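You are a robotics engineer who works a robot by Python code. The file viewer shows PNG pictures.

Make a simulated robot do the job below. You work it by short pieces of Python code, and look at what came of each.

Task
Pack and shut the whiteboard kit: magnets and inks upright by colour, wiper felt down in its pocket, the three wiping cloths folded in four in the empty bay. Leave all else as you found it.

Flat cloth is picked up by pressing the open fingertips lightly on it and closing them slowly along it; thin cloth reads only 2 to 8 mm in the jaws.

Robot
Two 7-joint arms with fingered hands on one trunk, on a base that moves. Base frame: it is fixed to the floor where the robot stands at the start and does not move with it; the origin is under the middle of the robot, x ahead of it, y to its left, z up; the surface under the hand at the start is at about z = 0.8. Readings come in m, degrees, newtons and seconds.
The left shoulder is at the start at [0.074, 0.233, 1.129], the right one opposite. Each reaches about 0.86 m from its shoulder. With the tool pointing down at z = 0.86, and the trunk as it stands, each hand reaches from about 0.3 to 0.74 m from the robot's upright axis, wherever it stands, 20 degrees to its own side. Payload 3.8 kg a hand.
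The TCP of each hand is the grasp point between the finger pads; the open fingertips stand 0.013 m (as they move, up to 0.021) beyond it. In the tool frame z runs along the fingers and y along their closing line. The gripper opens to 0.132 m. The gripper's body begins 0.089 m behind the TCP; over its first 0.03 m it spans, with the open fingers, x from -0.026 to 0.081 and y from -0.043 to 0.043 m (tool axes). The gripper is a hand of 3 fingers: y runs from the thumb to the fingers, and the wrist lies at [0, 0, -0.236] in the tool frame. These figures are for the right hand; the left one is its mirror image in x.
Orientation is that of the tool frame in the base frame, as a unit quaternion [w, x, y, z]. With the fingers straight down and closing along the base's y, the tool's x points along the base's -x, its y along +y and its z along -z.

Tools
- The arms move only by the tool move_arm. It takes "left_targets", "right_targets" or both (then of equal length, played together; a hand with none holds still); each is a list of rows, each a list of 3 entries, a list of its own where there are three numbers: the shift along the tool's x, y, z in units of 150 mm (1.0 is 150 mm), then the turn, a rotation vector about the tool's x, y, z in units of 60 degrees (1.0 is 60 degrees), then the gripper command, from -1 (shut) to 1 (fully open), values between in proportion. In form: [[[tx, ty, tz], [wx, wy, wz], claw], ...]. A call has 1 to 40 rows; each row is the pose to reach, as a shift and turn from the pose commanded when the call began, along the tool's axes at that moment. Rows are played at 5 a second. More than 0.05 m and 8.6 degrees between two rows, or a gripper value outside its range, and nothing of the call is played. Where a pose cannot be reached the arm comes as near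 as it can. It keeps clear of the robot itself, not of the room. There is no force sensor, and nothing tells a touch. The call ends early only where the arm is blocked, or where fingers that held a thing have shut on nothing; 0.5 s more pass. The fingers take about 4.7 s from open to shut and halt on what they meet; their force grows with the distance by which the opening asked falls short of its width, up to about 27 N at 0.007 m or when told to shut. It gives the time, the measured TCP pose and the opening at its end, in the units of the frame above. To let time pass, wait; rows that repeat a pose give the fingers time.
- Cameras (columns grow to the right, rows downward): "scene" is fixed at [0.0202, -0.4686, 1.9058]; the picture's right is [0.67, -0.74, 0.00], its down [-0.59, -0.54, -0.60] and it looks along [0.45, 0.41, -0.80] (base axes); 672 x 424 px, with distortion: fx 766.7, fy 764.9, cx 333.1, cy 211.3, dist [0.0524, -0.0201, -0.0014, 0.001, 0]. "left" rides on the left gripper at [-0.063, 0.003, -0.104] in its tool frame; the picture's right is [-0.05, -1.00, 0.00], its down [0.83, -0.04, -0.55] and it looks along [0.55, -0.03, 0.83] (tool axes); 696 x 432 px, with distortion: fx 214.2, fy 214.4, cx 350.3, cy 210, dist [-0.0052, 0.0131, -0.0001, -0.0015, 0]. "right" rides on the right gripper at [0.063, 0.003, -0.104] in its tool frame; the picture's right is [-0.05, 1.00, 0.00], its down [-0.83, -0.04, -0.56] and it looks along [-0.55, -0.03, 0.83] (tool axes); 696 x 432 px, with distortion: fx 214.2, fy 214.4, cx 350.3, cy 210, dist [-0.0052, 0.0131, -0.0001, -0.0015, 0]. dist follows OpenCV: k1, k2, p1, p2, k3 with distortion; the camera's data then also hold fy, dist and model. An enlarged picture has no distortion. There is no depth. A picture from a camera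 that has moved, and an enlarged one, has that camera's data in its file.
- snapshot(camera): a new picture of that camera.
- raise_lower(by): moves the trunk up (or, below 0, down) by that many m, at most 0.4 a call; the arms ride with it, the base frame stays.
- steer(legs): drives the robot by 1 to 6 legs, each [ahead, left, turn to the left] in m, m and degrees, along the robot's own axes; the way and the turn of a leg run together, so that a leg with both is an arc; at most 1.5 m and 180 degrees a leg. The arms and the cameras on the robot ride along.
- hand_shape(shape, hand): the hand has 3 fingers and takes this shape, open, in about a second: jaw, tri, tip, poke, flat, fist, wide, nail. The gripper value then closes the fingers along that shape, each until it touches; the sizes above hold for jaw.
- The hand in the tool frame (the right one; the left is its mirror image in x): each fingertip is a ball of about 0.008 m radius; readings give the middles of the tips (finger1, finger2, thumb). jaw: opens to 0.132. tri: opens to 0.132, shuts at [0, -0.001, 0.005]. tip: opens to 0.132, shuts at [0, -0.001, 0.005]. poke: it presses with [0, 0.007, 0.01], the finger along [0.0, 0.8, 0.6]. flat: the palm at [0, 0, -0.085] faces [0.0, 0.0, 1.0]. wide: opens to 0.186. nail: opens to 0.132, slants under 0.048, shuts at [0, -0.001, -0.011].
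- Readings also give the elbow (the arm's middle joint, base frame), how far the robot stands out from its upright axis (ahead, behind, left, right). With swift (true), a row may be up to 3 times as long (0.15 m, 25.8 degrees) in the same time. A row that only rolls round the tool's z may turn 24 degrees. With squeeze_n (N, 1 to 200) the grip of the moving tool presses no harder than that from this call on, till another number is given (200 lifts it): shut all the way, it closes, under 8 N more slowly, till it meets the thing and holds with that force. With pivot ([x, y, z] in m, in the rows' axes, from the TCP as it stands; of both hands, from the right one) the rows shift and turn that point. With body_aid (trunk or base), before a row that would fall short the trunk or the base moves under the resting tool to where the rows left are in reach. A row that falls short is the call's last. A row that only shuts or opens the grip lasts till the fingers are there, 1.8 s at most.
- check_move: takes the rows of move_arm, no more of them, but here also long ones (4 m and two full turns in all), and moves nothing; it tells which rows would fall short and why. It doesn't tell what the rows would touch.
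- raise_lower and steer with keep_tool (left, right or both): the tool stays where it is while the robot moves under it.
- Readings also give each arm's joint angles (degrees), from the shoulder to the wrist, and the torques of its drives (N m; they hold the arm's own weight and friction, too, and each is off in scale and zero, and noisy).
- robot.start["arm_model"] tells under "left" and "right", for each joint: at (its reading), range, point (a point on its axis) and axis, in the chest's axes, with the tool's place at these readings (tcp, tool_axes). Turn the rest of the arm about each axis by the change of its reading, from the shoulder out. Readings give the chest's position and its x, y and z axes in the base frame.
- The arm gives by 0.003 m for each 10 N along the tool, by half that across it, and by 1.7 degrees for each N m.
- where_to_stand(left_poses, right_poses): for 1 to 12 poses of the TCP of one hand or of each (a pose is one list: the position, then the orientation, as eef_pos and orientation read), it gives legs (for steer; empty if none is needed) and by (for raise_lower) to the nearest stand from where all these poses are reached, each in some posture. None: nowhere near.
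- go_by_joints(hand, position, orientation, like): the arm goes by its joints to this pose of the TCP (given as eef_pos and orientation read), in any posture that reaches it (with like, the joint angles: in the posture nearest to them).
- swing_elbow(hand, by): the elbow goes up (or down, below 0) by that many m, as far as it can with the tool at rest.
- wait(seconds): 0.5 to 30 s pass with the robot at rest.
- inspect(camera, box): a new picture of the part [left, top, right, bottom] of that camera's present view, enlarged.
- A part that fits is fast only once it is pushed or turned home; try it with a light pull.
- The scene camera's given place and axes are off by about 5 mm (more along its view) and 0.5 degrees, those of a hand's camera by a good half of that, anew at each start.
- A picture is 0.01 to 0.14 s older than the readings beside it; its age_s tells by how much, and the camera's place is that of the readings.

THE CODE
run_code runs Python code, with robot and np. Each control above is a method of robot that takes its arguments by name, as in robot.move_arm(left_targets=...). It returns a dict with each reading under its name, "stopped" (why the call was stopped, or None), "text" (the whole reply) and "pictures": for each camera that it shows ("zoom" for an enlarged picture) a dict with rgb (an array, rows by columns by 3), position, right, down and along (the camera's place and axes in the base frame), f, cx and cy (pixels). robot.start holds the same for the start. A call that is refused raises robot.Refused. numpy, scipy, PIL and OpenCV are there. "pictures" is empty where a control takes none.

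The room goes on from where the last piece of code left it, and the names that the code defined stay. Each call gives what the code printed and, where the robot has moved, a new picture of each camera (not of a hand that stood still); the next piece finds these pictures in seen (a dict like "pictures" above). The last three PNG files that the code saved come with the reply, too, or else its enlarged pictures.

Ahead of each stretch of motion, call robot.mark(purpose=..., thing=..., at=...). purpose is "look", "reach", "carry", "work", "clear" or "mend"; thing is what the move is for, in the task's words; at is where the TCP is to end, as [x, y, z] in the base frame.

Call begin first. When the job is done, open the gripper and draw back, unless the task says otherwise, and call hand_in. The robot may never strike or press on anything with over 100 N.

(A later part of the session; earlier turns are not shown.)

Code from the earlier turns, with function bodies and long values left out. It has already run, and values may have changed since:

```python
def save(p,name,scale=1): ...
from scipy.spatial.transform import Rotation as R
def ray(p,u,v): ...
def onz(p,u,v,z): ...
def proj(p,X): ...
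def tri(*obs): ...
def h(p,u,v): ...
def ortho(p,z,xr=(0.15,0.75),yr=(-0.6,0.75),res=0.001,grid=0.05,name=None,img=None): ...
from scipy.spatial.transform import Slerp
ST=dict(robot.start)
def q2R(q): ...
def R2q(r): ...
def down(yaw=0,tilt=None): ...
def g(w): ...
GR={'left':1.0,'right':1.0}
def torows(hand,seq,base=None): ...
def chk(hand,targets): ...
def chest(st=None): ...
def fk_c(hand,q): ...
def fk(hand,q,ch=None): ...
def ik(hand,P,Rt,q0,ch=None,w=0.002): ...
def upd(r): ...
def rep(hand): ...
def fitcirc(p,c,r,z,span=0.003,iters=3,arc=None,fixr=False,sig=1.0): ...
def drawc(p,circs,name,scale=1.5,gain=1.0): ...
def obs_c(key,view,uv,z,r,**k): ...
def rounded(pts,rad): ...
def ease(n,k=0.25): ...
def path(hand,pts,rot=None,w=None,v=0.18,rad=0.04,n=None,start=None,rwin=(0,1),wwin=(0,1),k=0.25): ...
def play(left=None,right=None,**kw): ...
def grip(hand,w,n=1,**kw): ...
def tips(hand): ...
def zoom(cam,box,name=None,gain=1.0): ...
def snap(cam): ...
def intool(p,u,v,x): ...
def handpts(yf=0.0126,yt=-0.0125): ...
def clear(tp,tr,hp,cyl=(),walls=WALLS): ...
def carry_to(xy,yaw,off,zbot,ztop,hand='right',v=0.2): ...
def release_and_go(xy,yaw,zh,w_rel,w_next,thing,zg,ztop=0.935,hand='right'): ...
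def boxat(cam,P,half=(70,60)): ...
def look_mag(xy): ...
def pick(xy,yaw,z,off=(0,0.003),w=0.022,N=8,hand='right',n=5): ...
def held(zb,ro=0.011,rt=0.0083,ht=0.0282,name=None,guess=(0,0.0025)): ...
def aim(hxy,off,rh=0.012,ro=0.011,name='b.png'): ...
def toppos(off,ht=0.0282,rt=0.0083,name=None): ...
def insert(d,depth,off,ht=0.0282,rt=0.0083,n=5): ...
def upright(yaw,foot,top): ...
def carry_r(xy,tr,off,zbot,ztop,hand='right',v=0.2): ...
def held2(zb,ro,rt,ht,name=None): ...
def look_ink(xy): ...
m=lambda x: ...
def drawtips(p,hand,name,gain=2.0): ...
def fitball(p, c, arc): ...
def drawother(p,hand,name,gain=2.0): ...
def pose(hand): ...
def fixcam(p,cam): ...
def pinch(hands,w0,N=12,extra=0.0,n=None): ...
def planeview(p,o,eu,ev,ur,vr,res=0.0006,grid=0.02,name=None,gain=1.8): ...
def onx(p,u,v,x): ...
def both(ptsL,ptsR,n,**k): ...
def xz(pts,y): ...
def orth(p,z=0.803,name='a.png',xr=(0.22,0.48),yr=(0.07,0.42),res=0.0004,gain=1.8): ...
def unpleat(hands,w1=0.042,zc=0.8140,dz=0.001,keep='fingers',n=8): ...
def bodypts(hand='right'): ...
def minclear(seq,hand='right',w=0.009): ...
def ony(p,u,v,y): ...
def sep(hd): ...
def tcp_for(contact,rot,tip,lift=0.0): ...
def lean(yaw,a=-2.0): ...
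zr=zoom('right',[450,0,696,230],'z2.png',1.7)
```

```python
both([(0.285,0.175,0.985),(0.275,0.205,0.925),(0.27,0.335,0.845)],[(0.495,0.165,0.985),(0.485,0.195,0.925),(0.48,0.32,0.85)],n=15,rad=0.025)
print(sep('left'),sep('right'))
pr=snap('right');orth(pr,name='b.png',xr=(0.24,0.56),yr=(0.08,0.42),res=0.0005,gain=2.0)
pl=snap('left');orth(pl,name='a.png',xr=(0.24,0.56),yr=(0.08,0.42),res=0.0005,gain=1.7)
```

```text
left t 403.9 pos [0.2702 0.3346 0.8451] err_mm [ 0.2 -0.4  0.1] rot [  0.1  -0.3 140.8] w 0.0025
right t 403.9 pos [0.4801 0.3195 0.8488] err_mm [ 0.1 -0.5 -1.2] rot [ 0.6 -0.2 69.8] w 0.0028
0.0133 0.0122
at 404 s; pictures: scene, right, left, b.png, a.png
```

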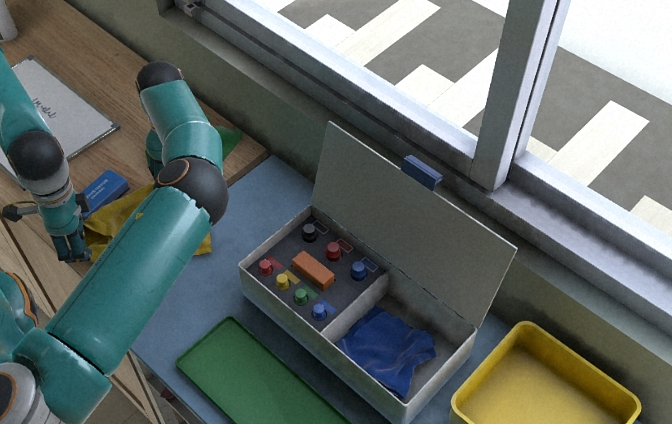

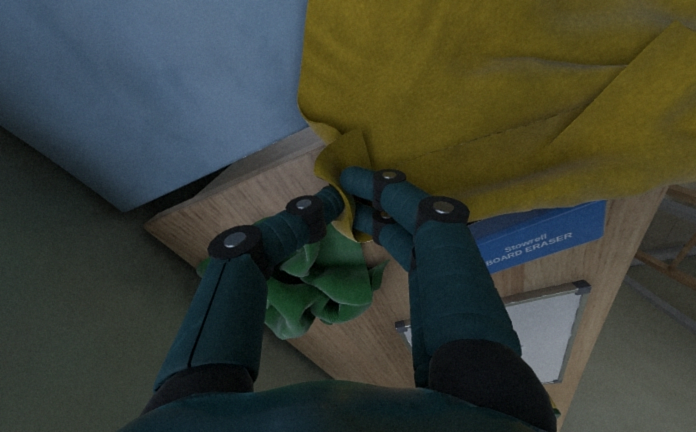

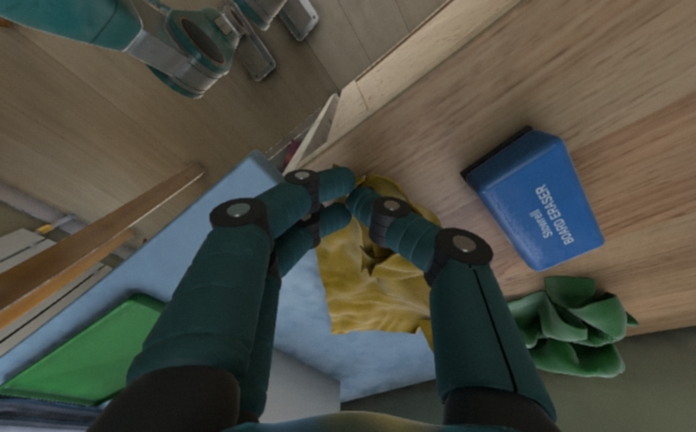

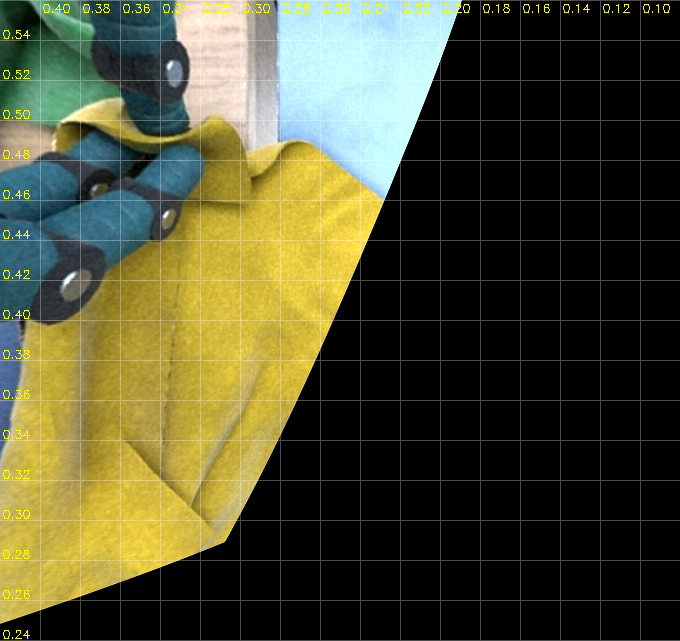

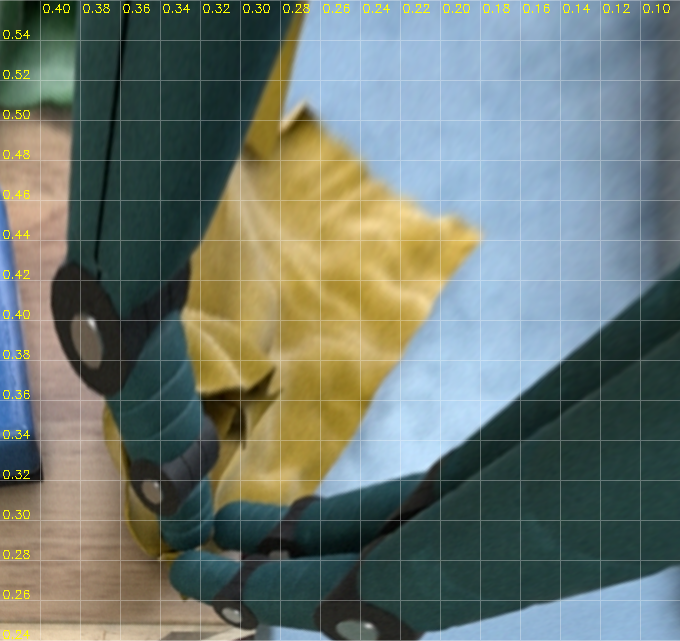

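```python
robot.mark(purpose='reach',thing='yellow wiping cloth',at=[0.435,0.226,0.811])
p0,r0=pose('right')
s=[(p0+[0,0,0],r0,g(0.022)),(p0+[0,0,0.003],r0,g(0.039))]
s+=path('right',[p0+[-0.003,-0.005,0.045],(0.44,0.24,0.885),(0.435,0.226,0.858)],rot=lean(145),start=s[-1],rad=0.025,rwin=(0.2,1),n=12)
play(right=s)
zr=zoom('right',[230,70,470,290],'z2.png',2.0)
orth(zr,name='b.png',xr=(0.36,0.52),yr=(0.15,0.31),res=0.00025,gain=2.0,z=0.802)
```

```text
Traceback (most recent call last):
  File "code168", line 5, in <module>
    play(right=s)
    ~~~~^^^^^^^^^
  File "code14", line 33, in play
    r=upd(robot.move_arm(**{k+'_targets':torows(k,v[i:i+40]) for k,v in seqs.items()},**kw))
          ~~~~~~~~~~~~~~^^^^^^^^^^^^^^^^^^^^^^^^^^^^^^^^^^^^^^^^^^^^^^^^^^^^^^^^^^^^^^^^^^^
Refused: row 7 steps farther than a row can; nothing moved
at 404 s; pictures: scene
```

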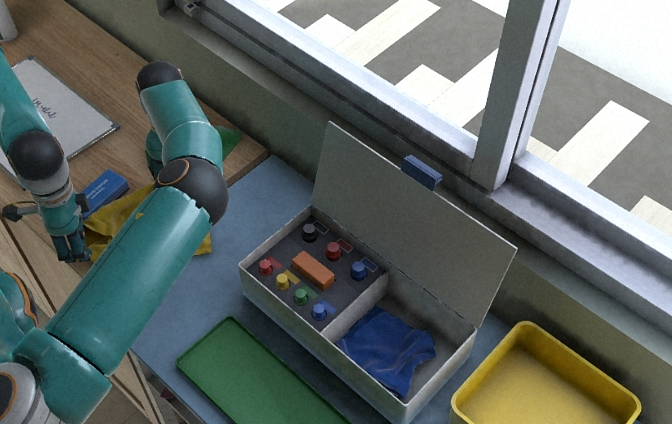

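```python
s=[(p0+[0,0,0],r0,g(0.022)),(p0+[0,0,0.003],r0,g(0.039))]
s+=path('right',[p0+[-0.003,-0.005,0.045],(0.44,0.24,0.885),(0.435,0.226,0.858)],rot=lean(145),start=s[-1],rad=0.025,rwin=(0.12,1))
play(right=s)
zr=zoom('right',[230,70,470,290],'z2.png',2.0)
orth(zr,name='b.png',xr=(0.36,0.52),yr=(0.15,0.31),res=0.00025,gain=2.0,z=0.802)
```

```text
right t 408.4 pos [0.4354 0.2266 0.8581] err_mm [0.4 0.6 0.1] rot [  0.8   2.9 145.1] w 0.0387
at 408 s; pictures: scene, right, z2.png, b.png
```

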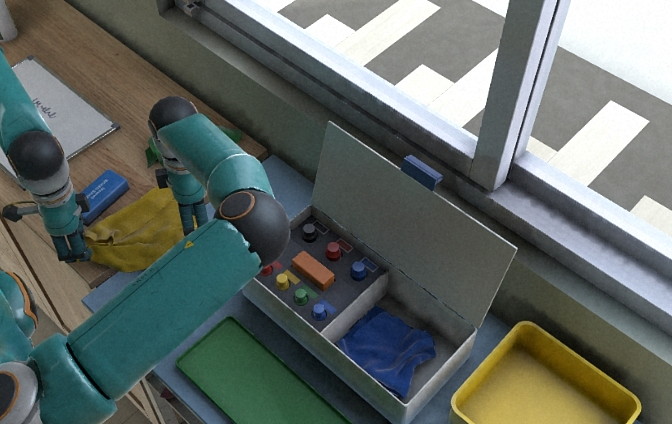

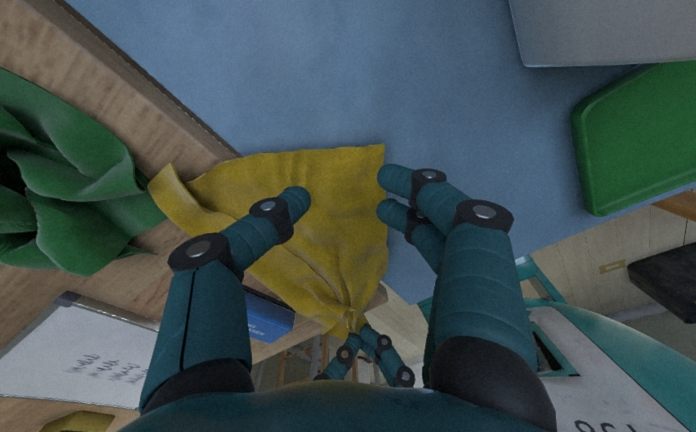

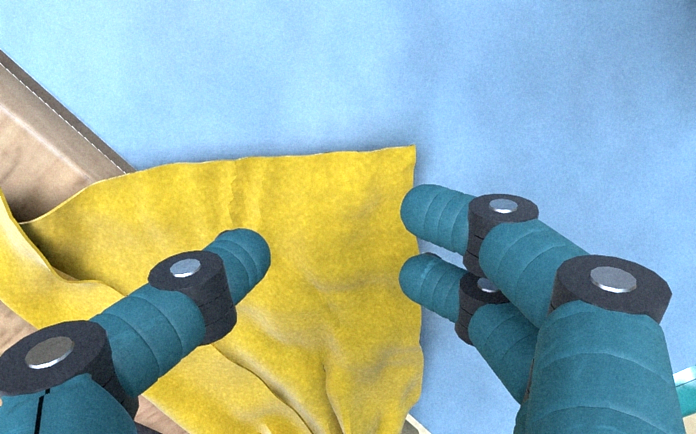

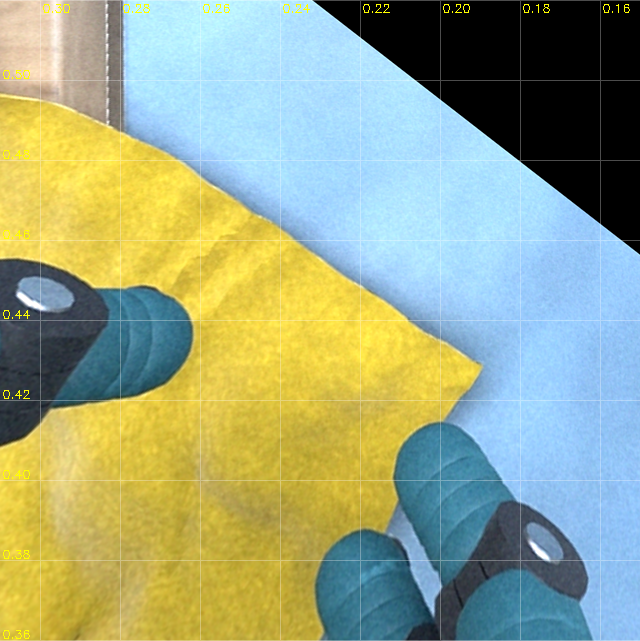

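```python
play(right=path('right',[(0.432,0.232,0.838),(0.4318,0.232,0.8110)],rot=lean(147),w=0.040,rad=0.012,n=5),left=path('left',[(0.279,0.329,0.838)],n=4))
print(tips('right'),ST['right_fingertips'])
pinch('right',0.040,N=12,extra=0.001)
print(sep('left'),sep('right'))
zr=zoom('right',[250,110,450,280],'z2.png',2.0)
```

```text
left t 409.9 pos [0.2783 0.3287 0.8374] err_mm [-0.7 -0.3 -0.6] rot [  0.1  -0.3 140.8] w 0.0024
right t 409.9 pos [0.4329 0.2317 0.8141] err_mm [ 1.1 -0.3  3.1] rot [  0.2   2.1 146.9] w 0.0393
[[0.4281 0.2021 0.8104]
 [0.4069 0.2146 0.8098]
 [0.4482 0.2547 0.8094]] [[0.0121, 0.0273, 0.0045], [-0.0124, 0.0284, 0.005], [0.0002, -0.0277, 0.0039]]
right t 412.7 pos [0.4316 0.2309 0.8123] err_mm [-1.3 -0.8 -0.8] rot [  0.3   2.6 147. ] w 0.01
right [[0.012, 0.0084, 0.0028], [-0.0122, 0.009, 0.0036], [-0.0003, -0.0068, 0.001]] [15.23, 3.64, 4.33, -0.27, 0.06, -0.25, -0.08]
0.0133 0.0157
at 413 s; pictures: scene, right, left, z2.png
```

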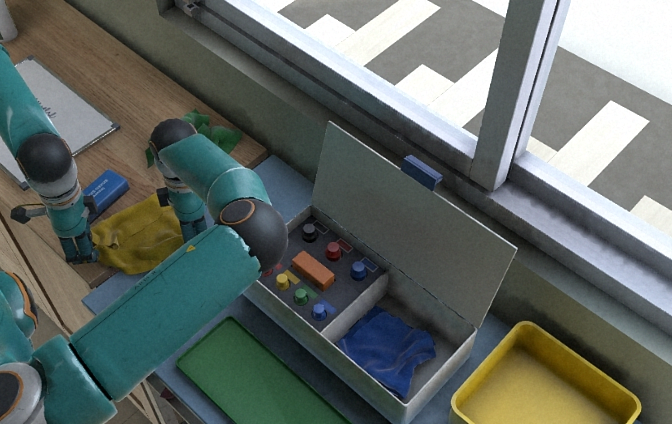

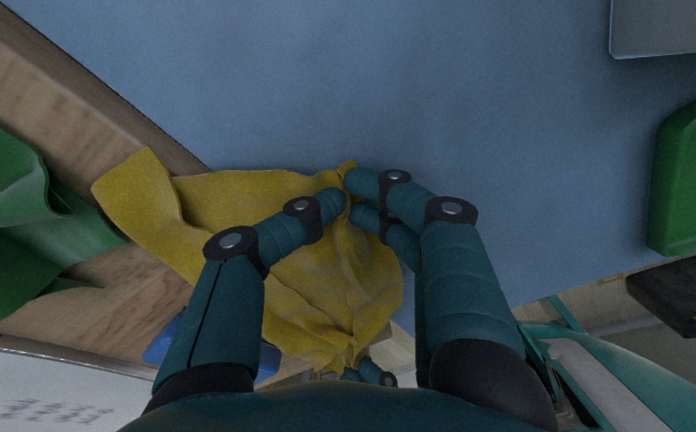

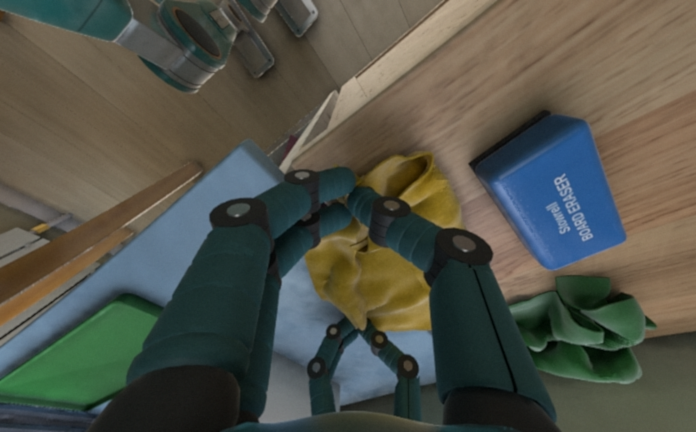

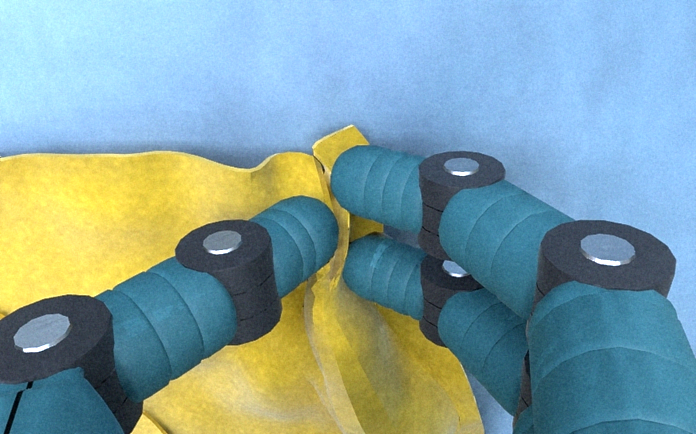

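```python
def pair(ptsL,ptsR,n,rotL=None,rotR=None,dmax=0.2,k=0.25,rad=0.04,rwin=(0,1)):
    # both hands timed together through matching waypoints
    (pl_,rl),(pr_,rr)=pose('left'),pose('right')
    A=np.c_[np.array([pl_]+list(ptsL)),np.array([pr_]+list(ptsR))]
    L=np.r_[0,np.cumsum(np.maximum(np.linalg.norm(np.diff(A[:,:3],axis=0),axis=1),np.linalg.norm(np.diff(A[:,3:],axis=0),axis=1)))]
    u=np.linspace(0,L[-1],400);D=np.array([np.interp(u,L,A[:,j]) for j in range(6)]).T
    m=max(1,int(rad/L[-1]*400));E=np.r_[2*D[0]-D[m:0:-1],D,2*D[-1]-D[-2:-m-2:-1]]
    D=np.array([np.convolve(E[:,j],np.ones(2*m+1)/(2*m+1),'valid') for j in range(6)]).T
    sl=Slerp([0,1],R.concatenate([rl,rotL if rotL is not None else rl]));sr=Slerp([0,1],R.concatenate([rr,rotR if rotR is not None else rr]))
    a=[];b=[]
    for s_ in ease(n,k):
        P=np.array([np.interp(s_*L[-1],u,D[:,j]) for j in range(6)]);f=np.clip((s_-rwin[0])/(rwin[1]-rwin[0]),0,1)
        a.append((P[:3],sl(f),GR['left']));b.append((P[3:],sr(f),GR['right']))
    d=[np.linalg.norm(x[0]-y[0]) for x,y in zip(a,b)];print('spacing',np.round([min(d),max(d)],3))
    assert max(d)<=dmax
    return play(left=a,right=b)
robot.mark(purpose='work',thing='yellow wiping cloth',at=[0.45,0.15,1.035])
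pair([(0.285,0.328,0.88),(0.36,0.335,1.02),(0.45,0.345,1.04)],[(0.433,0.225,0.87),(0.44,0.17,1.02),(0.45,0.151,1.04)],n=15,rotL=down(90),rotR=down(90),rad=0.025)
print(sep('left'),sep('right'))
zr=zoom('right',[250,70,450,250],'z2.png',2.0)
zl=zoom('left',[250,70,450,250],'z1.png',1.6)
```

```text
spacing [0.176 0.194]
left t 416.2 pos [0.4507 0.3458 1.0398] err_mm [ 0.7  0.8 -0.2] rot [ 0.3  0.1 90.2] w 0.0022
right t 416.2 pos [0.4513 0.1509 1.0381] err_mm [ 1.3 -0.1 -1.9] rot [ 0.4  0.3 89.8] w 0.0028
0.013 0.0128
at 417 s; pictures: scene, right, left, z2.png, z1.png
```

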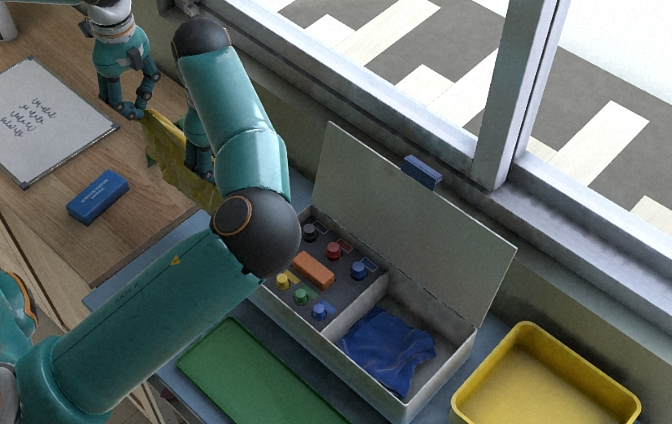

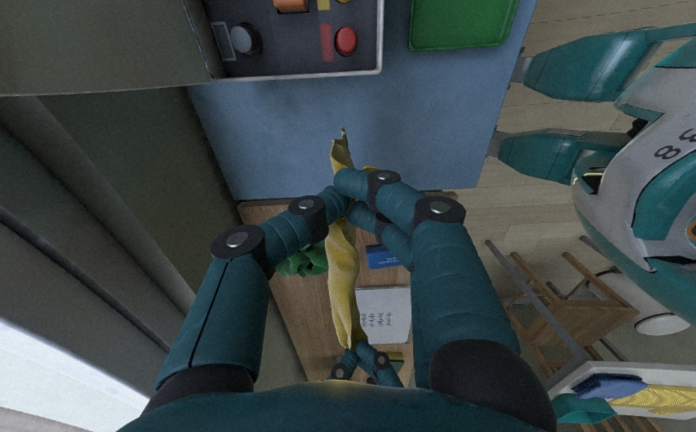

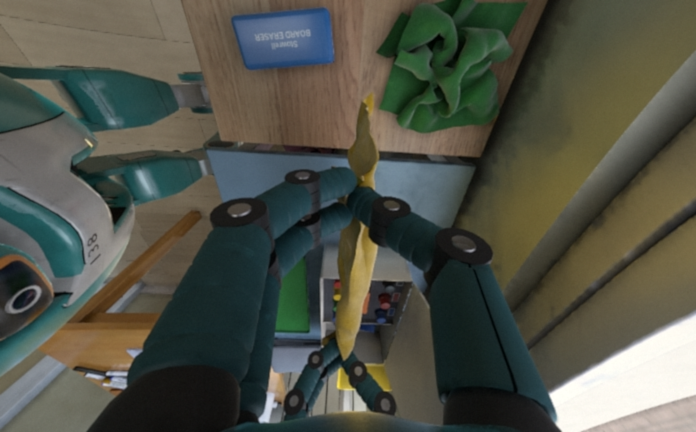

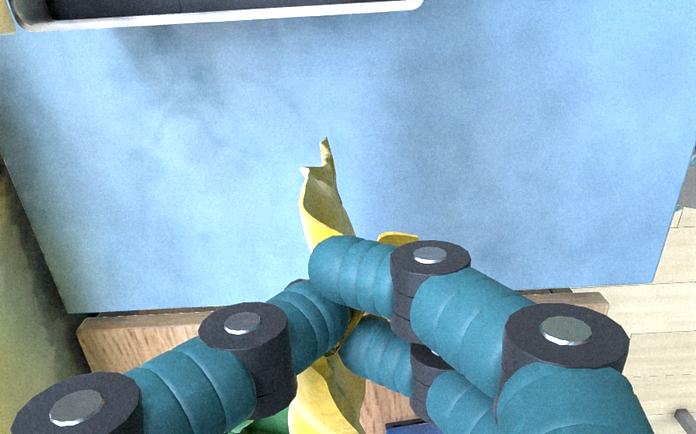

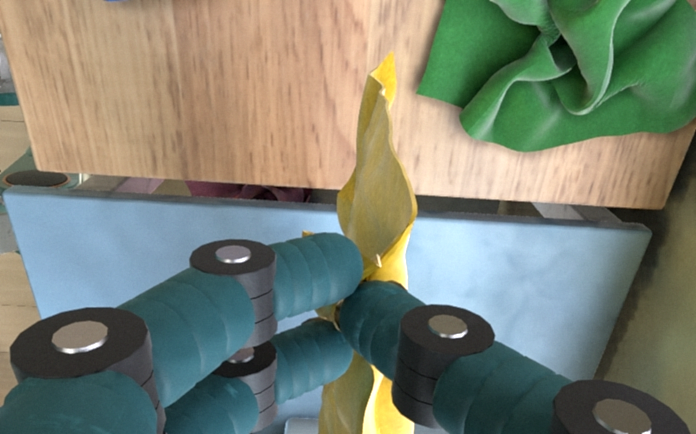

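```python
print(onz(zl,390,52,0.835),onz(zr,325,138,0.835))
robot.mark(purpose='work',thing='yellow wiping cloth',at=[0.262,0.14,0.835])
P=[(0.462,1.025),(0.445,0.995),(0.28,0.87),(0.26,0.836)]
pair([(x,0.333,z) for x,z in P],[(x,0.140,z) for x,z in P],n=15,rad=0.015)
print(sep('left'),sep('right'))
pl=snap('left');pr=snap('right')
orth(pl,name='a.png',xr=(0.2,0.52),yr=(0.05,0.42),res=0.0006,gain=1.7)
orth(pr,name='b.png',xr=(0.2,0.52),yr=(0.05,0.42),res=0.0006,gain=2.0)
```

```text
[0.4704 0.3832 0.835 ] [0.4586 0.1548 0.835 ]
spacing [0.193 0.195]
left t 420.1 pos [0.2606 0.3322 0.8349] err_mm [ 0.6 -0.8 -1.1] rot [ 0.1  0.3 90.2] w 0.0022
right t 420.1 pos [0.2603 0.1402 0.8347] err_mm [ 0.3  0.2 -1.3] rot [ 0.6  0.1 90.2] w 0.0006
0.013 0.0112
at 420 s; pictures: scene, right, left, a.png, b.png
```

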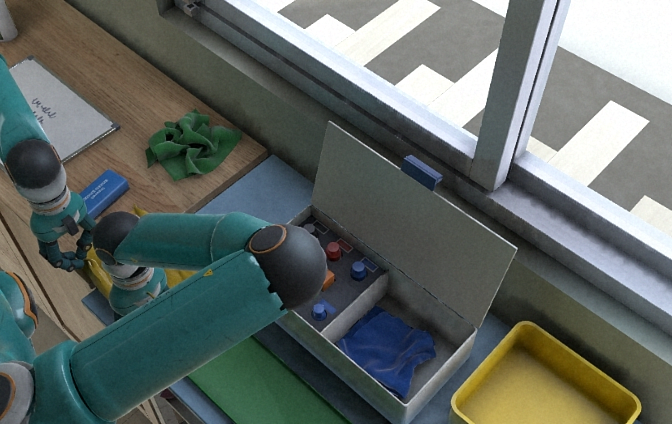

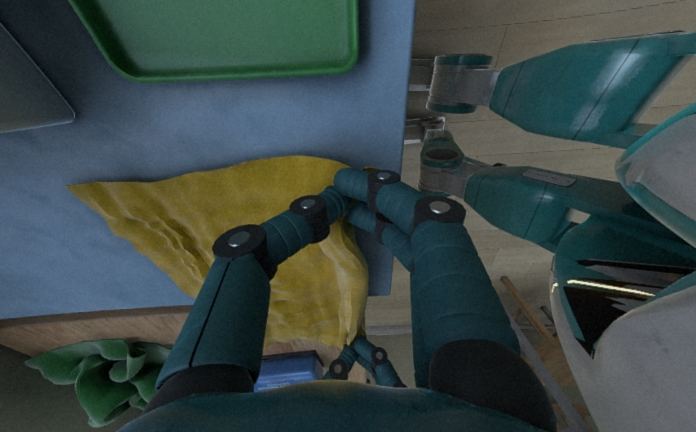

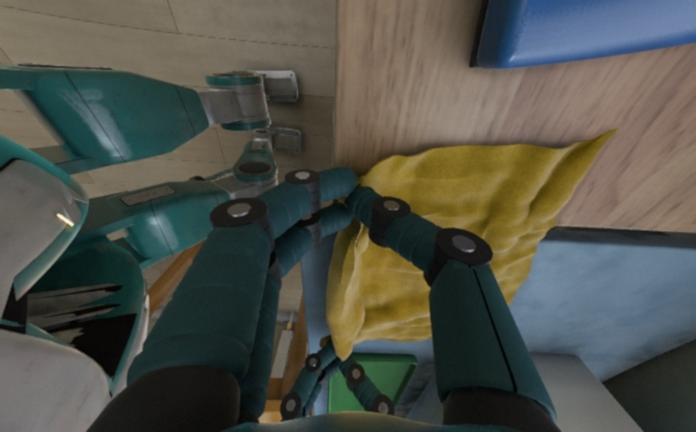

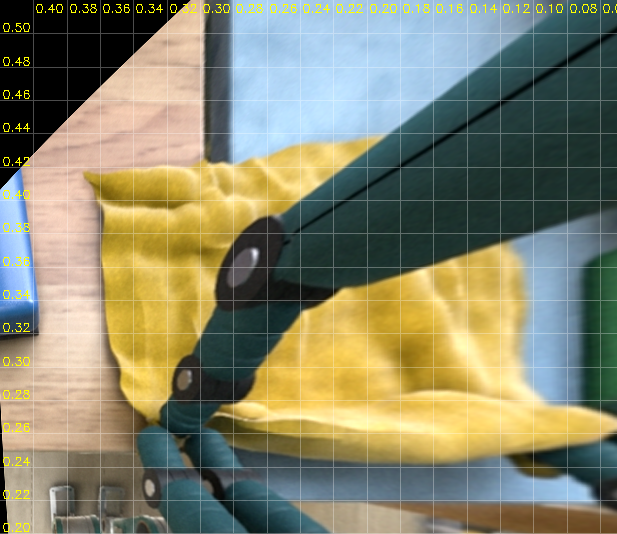

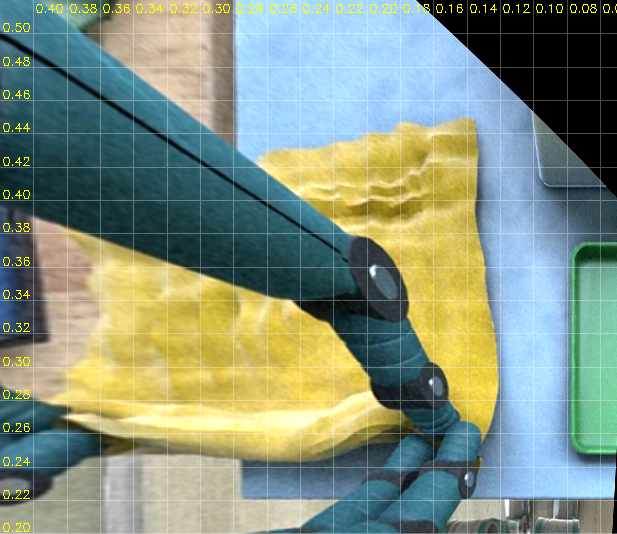

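```python
robot.mark(purpose='reach',thing='yellow wiping cloth',at=[0.327,0.145,0.865])
seq={}
for hd,x,y in(('left',0.30,0.335),('right',0.327,0.143)):
    p0,r0=pose(hd)
    s=[(p0+[-0.004,0,0],r0,g(0.022)),(p0+[-0.011,0,0.003],r0,g(0.038))]
    s+=path(hd,[p0+[-0.012,0,0.036],(x,y,0.872)],rot=lean(97),w=0.042,start=s[-1],rad=0.02,n=5)
    seq[hd]=s
play(**seq)
pl=snap('left');pr=snap('right')
orth(pl,name='a.png',xr=(0.2,0.48),yr=(0.08,0.40),res=0.0005,gain=1.6)
orth(pr,name='b.png',xr=(0.2,0.48),yr=(0.08,0.40),res=0.0005,gain=1.9)
zs=zoom('scene',[45,205,175,315],'z3.png',1.5)
```

```text
left t 422.0 pos [0.2999 0.3348 0.872 ] err_mm [-0.1 -0.2  0. ] rot [ 1.3  1.6 97. ] w 0.0419
right t 422.0 pos [0.3269 0.1417 0.8727] err_mm [-0.1 -1.3  0.7] rot [ 1.3  1.6 96.6] w 0.0411
at 422 s; pictures: scene, right, left, a.png, b.png, z3.png
```

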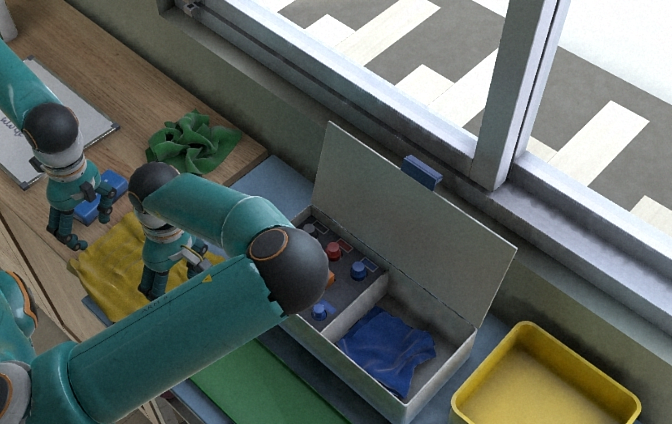

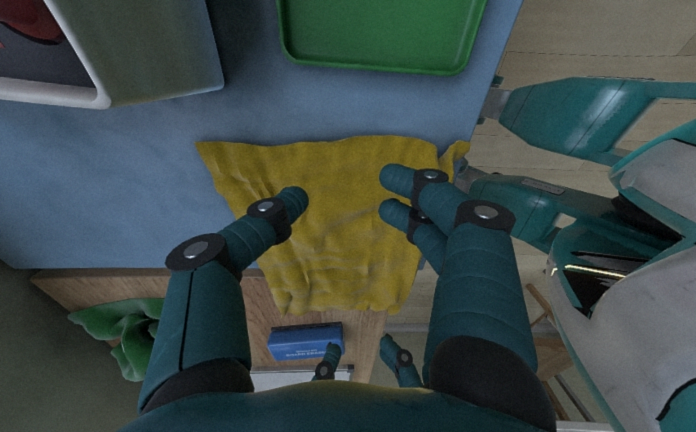

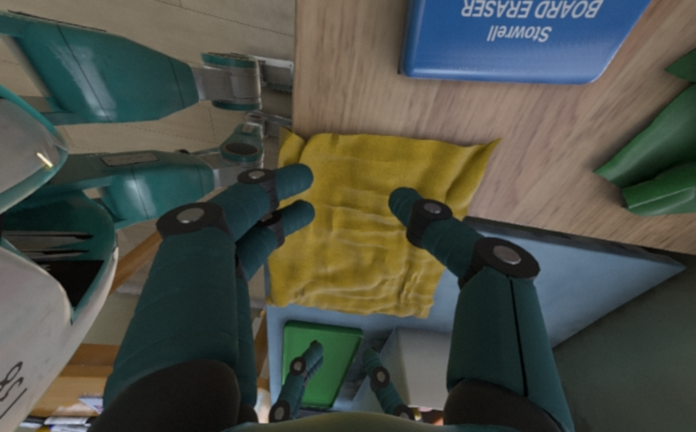

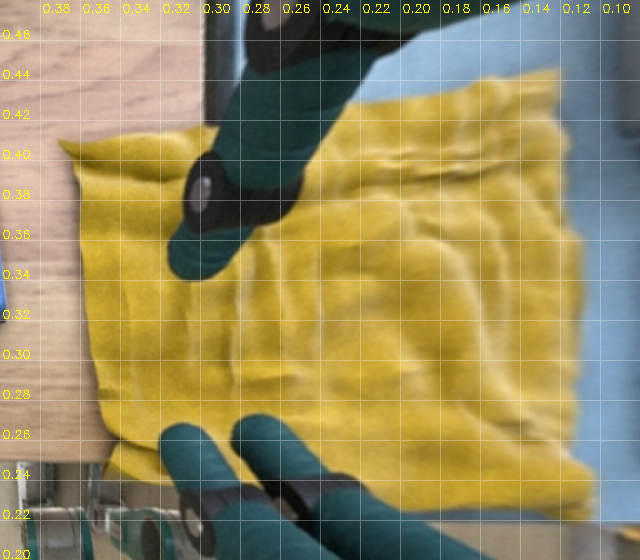

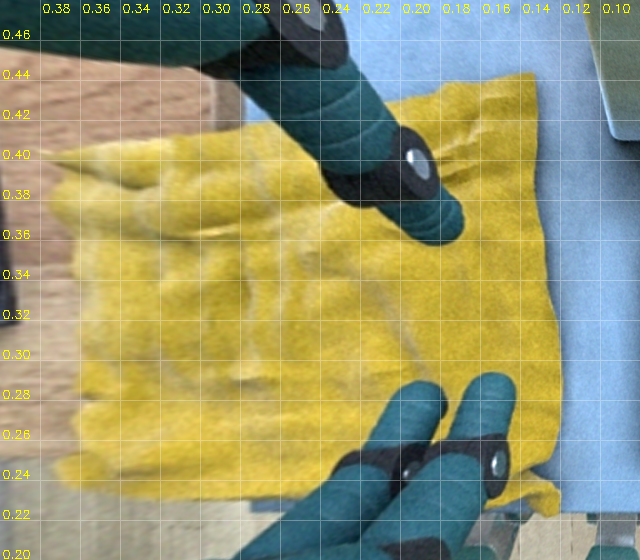

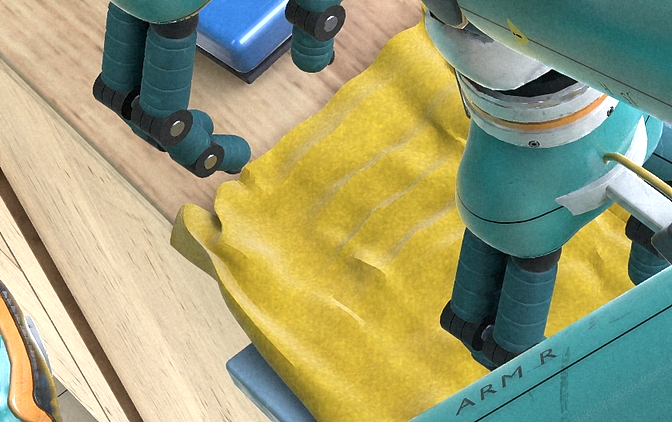

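```python
robot.mark(purpose='reach',thing='yellow wiping cloth',at=[0.322,0.144,0.812])
both([(0.297,0.332,0.84),(0.297,0.332,0.8115)],[(0.322,0.144,0.84),(0.322,0.144,0.8115)],n=5,wL=0.05,wR=0.05,rad=0.02,rotL=lean(98,-1.5),rotR=lean(98,-1.5),wwin=(0,0.6))
print(tips('left'),tips('right'))
pl0=snap('left');pr0=snap('right')
pinch(['left','right'],0.05,N=12,extra=0.0008,n=12)
print(sep('left'),sep('right'))
pl=snap('left');pr=snap('right')
a=np.hstack([np.clip(p['rgb'][110:290,130:560]*gn,0,255) for p,gn in((pl0,1.6),(pr0,1.9))]);b=np.hstack([np.clip(p['rgb'][110:290,130:560]*gn,0,255) for p,gn in((pl,1.6),(pr,1.9))])
save(np.vstack([a,b]).astype(np.uint8),'a.png')
zr=zoom('right',[200,120,470,290],'z2.png',2.0)
zl=zoom('left',[230,120,500,290],'z1.png',1.7)
```

```text
left t 423.5 pos [0.2966 0.3325 0.8142] err_mm [-0.4  0.5  2.7] rot [ 1.4  1.2 97.9] w 0.0502
right t 423.5 pos [0.3224 0.1449 0.8144] err_mm [0.4 0.9 2.9] rot [ 0.5  0.8 98.2] w 0.05
[[0.2635 0.3399 0.8108]
 [0.2663 0.3166 0.8097]
 [0.3304 0.3375 0.8091]] [[0.2917 0.1289 0.8101]
 [0.2885 0.1521 0.8097]
 [0.3563 0.1505 0.8104]]
left t 428.4 pos [0.2971 0.3323 0.8129] err_mm [ 0.5 -0.2 -0.5] rot [ 1.2  0.9 98. ] w 0.0091
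right t 428.4 pos [0.3216 0.1445 0.8123] err_mm [-0.8 -0.4 -1.3] rot [ 0.9  1.2 98.3] w 0.0069
left [[-0.0123, 0.0091, 0.0021], [0.0124, 0.0064, 0.0032], [0.0004, -0.0068, 0.0013]] [10.3, 4.11, 4.17, 0.88, -0.14, 0.0, 0.08]
right [[0.0123, 0.0086, 0.0032], [-0.0118, 0.0066, 0.0034], [-0.0008, -0.0065, 0.0014]] [13.47, 3.59, 4.14, -0.14, -0.11, -0.13, -0.06]
0.0146 0.0143
at 429 s; pictures: scene, right, left, a.png, z2.png, z1.png
```

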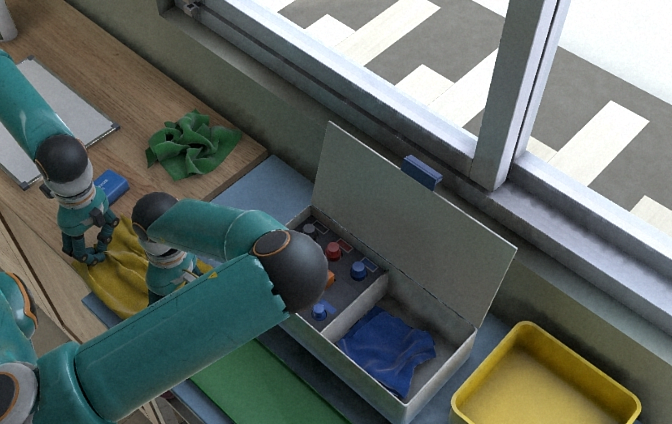

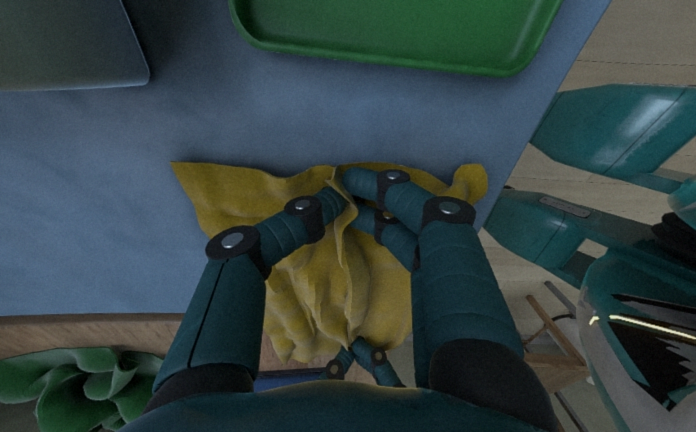

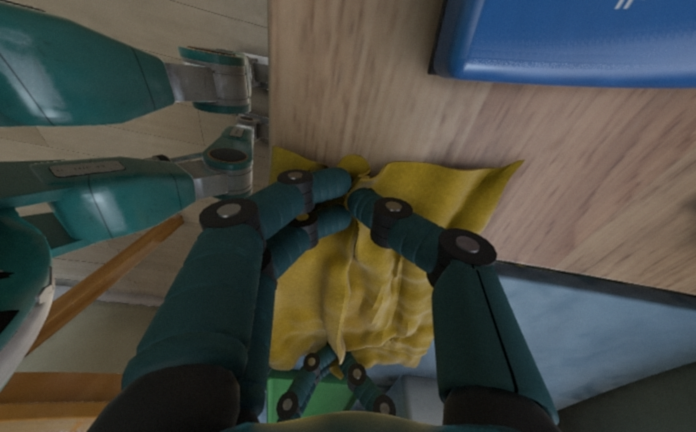

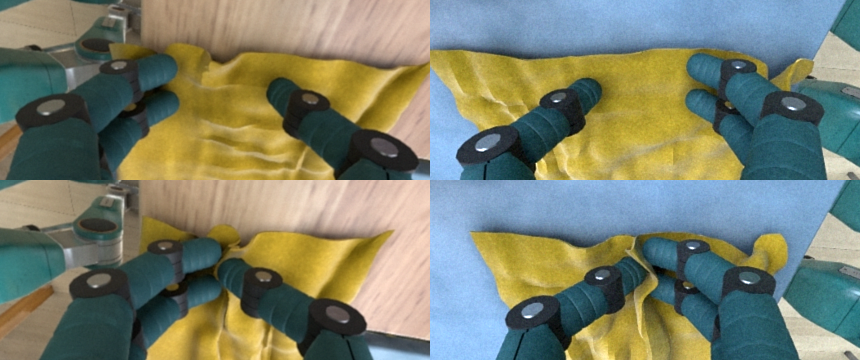

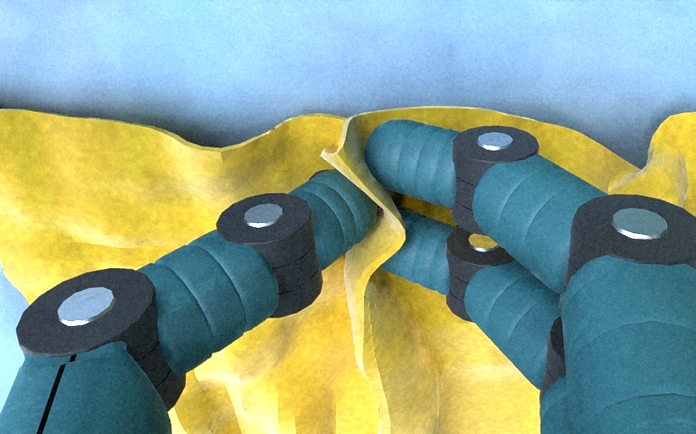

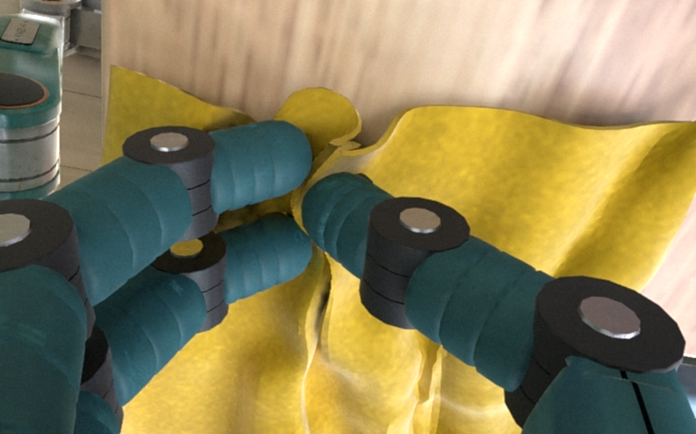

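```python
print('far L',onz(pl,524,160,0.806),'near L',onz(pl,275,149,0.802),'far R',onz(pr,171,162,0.802))
robot.mark(purpose='work',thing='yellow wiping cloth',at=[0.43,0.142,0.95])
both([(0.298,0.332,0.85)],[(0.322,0.144,0.85)],n=3)
print(sep('left'),sep('right'))
zr=zoom('right',[200,110,470,280],'z2.png',2.0)
zl=zoom('left',[230,110,500,280],'z1.png',1.7)
```

```text
far L [0.383  0.3704 0.806 ] near L [0.252  0.3487 0.802 ] far R [0.4161 0.1317 0.802 ]
left t 429.6 pos [0.2976 0.3324 0.8482] err_mm [-0.4  0.4 -1.8] rot [ 1.2  0.9 98. ] w 0.0054
right t 429.6 pos [0.3226 0.1443 0.8485] err_mm [ 0.6  0.3 -1.5] rot [ 0.9  1.2 98.3] w 0.0059
0.014 0.014
at 430 s; pictures: scene, right, left, z2.png, z1.png
```

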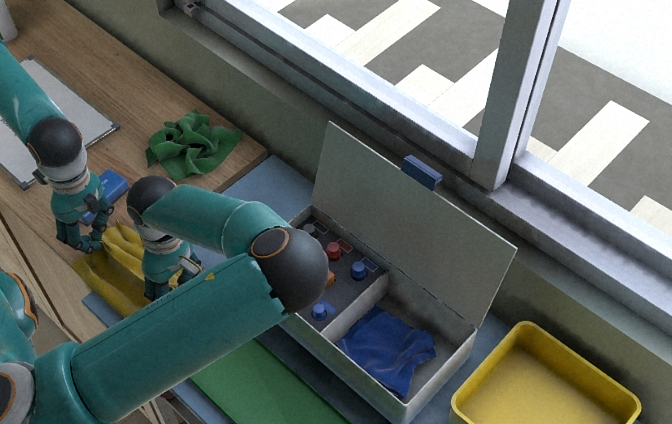

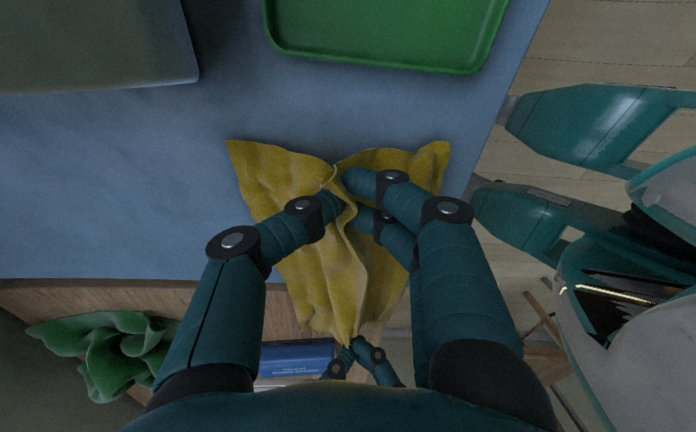

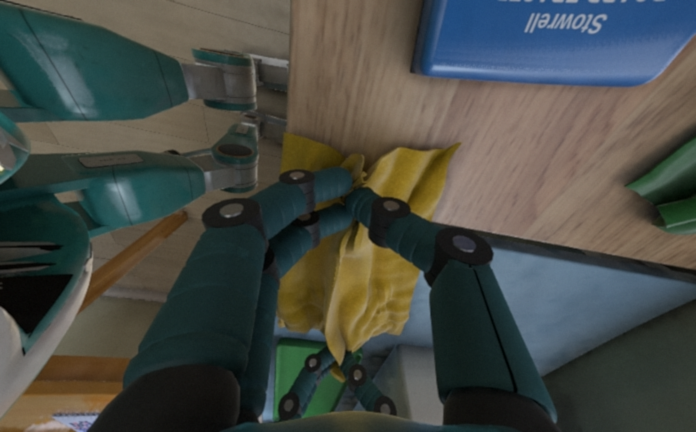

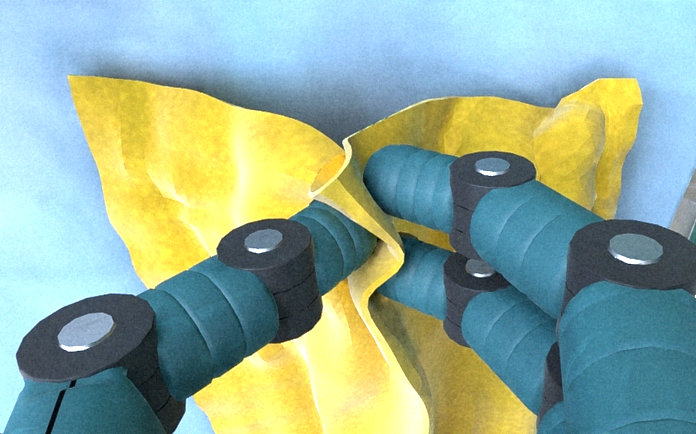

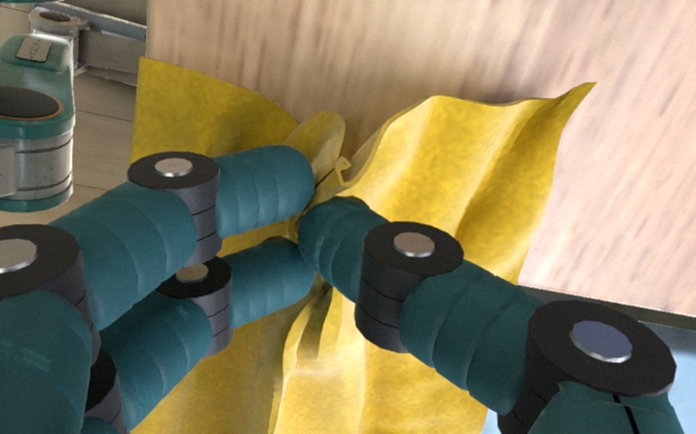

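```python
pair([(0.302,0.332,0.90),(0.36,0.328,0.95),(0.43,0.325,0.95)],[(0.322,0.141,0.90),(0.366,0.135,0.95),(0.43,0.131,0.95)],n=10,rotL=down(90),rotR=down(90),rad=0.02)
print(sep('left'),sep('right'))
zr=zoom('right',[295,100,395,220],'z2.png',2.0)
zl=zoom('left',[300,100,400,220],'z1.png',1.6)
zs=zoom('scene',[110,130,240,245],'z3.png',1.5)
```

```text
spacing [0.19  0.194]
left t 432.1 pos [0.4312 0.3252 0.9493] err_mm [ 1.2  0.2 -0.7] rot [ 0.3  0.1 89.8] w 0.0049
right t 432.1 pos [0.4304 0.1308 0.9494] err_mm [ 0.4 -0.2 -0.6] rot [ 0.1  0.1 90. ] w 0.0038
0.014 0.0144
at 433 s; pictures: scene, right, left, z2.png, z1.png, z3.png
```

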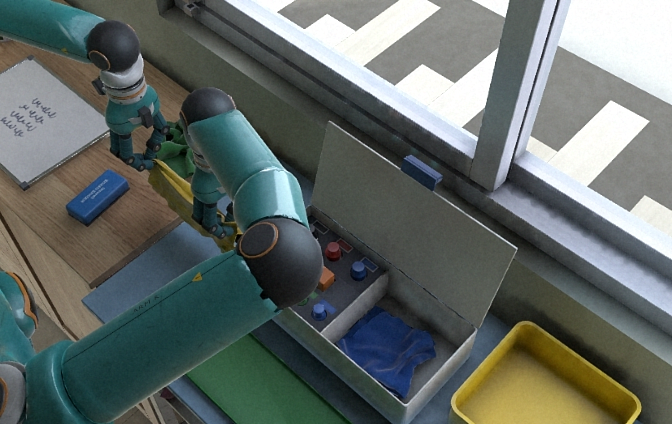

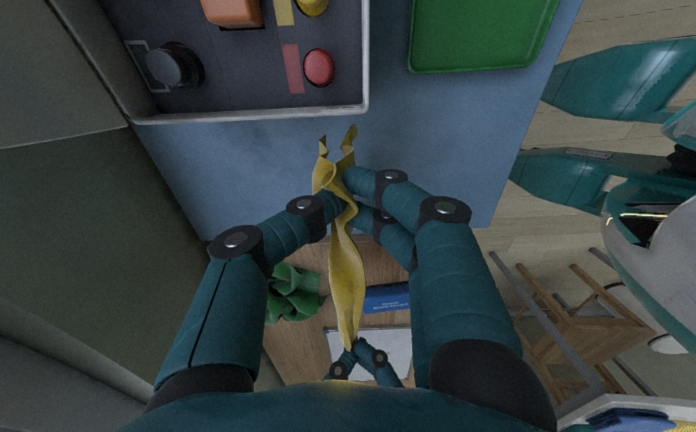

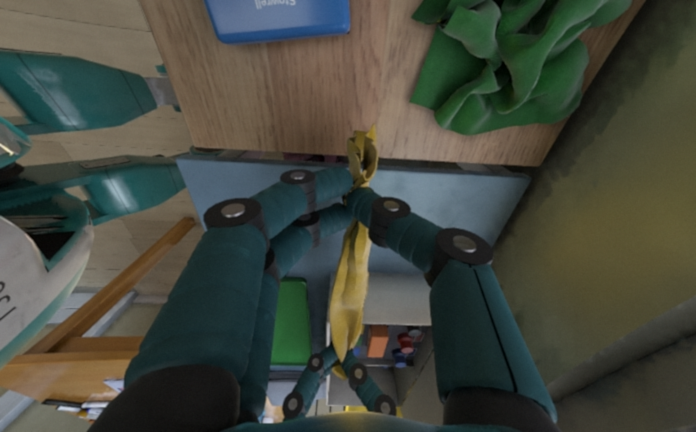

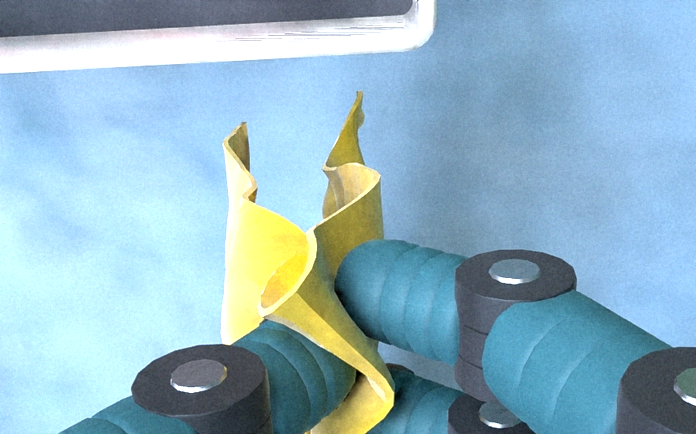

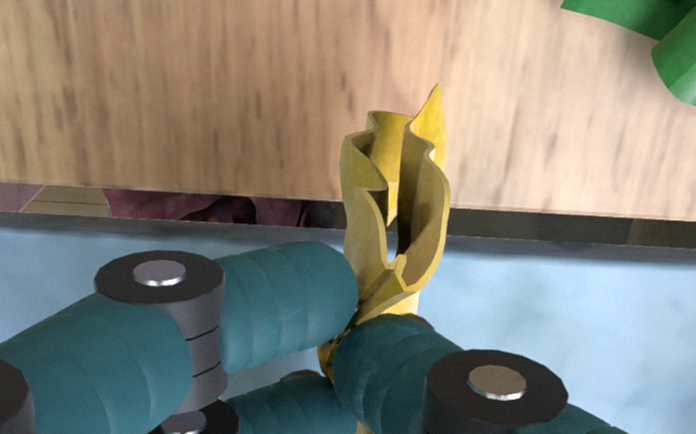

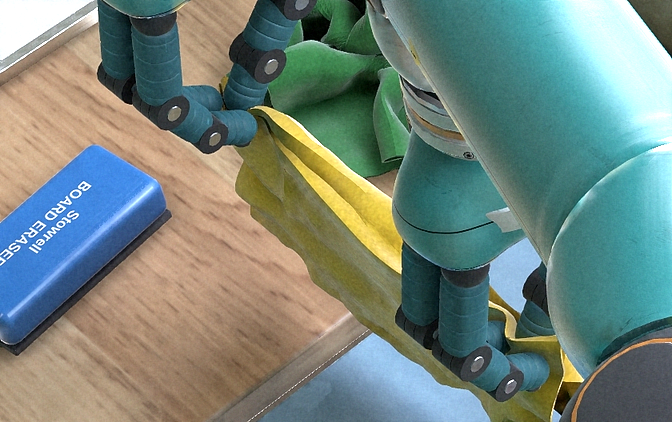

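```python
print(onx(zs,250,212,0.44),onx(zs,370,330,0.43),onx(zs,490,415,0.425))
robot.mark(purpose='work',thing='yellow wiping cloth',at=[0.335,0.128,0.828])
P=[(0.452,0.917),(0.428,0.883),(0.368,0.848),(0.335,0.828)]
pair([(x-0.002,0.322,z) for x,z in P],[(x,0.128,z) for x,z in P],n=12,rad=0.012)
print(sep('left'),sep('right'))
pl=snap('left');pr=snap('right')
orth(pl,name='a.png',xr=(0.26,0.48),yr=(0.07,0.40),res=0.0005,gain=1.6)
orth(pr,name='b.png',xr=(0.26,0.48),yr=(0.07,0.40),res=0.0005,gain=1.9)
```

```text
[0.44   0.3469 0.8462] [0.43   0.2461 0.852 ] [0.425  0.1536 0.8777]
spacing [0.194 0.194]
left t 435.6 pos [0.3328 0.3214 0.8279] err_mm [-0.2 -0.6 -0.1] rot [ 0.   0.1 89.8] w 0.0049
right t 435.6 pos [0.335  0.1275 0.8283] err_mm [ 0.  -0.5  0.3] rot [ 0.4 -0.  90.2] w 0.0028
0.014 0.0142
at 436 s; pictures: scene, right, left, a.png, b.png
```

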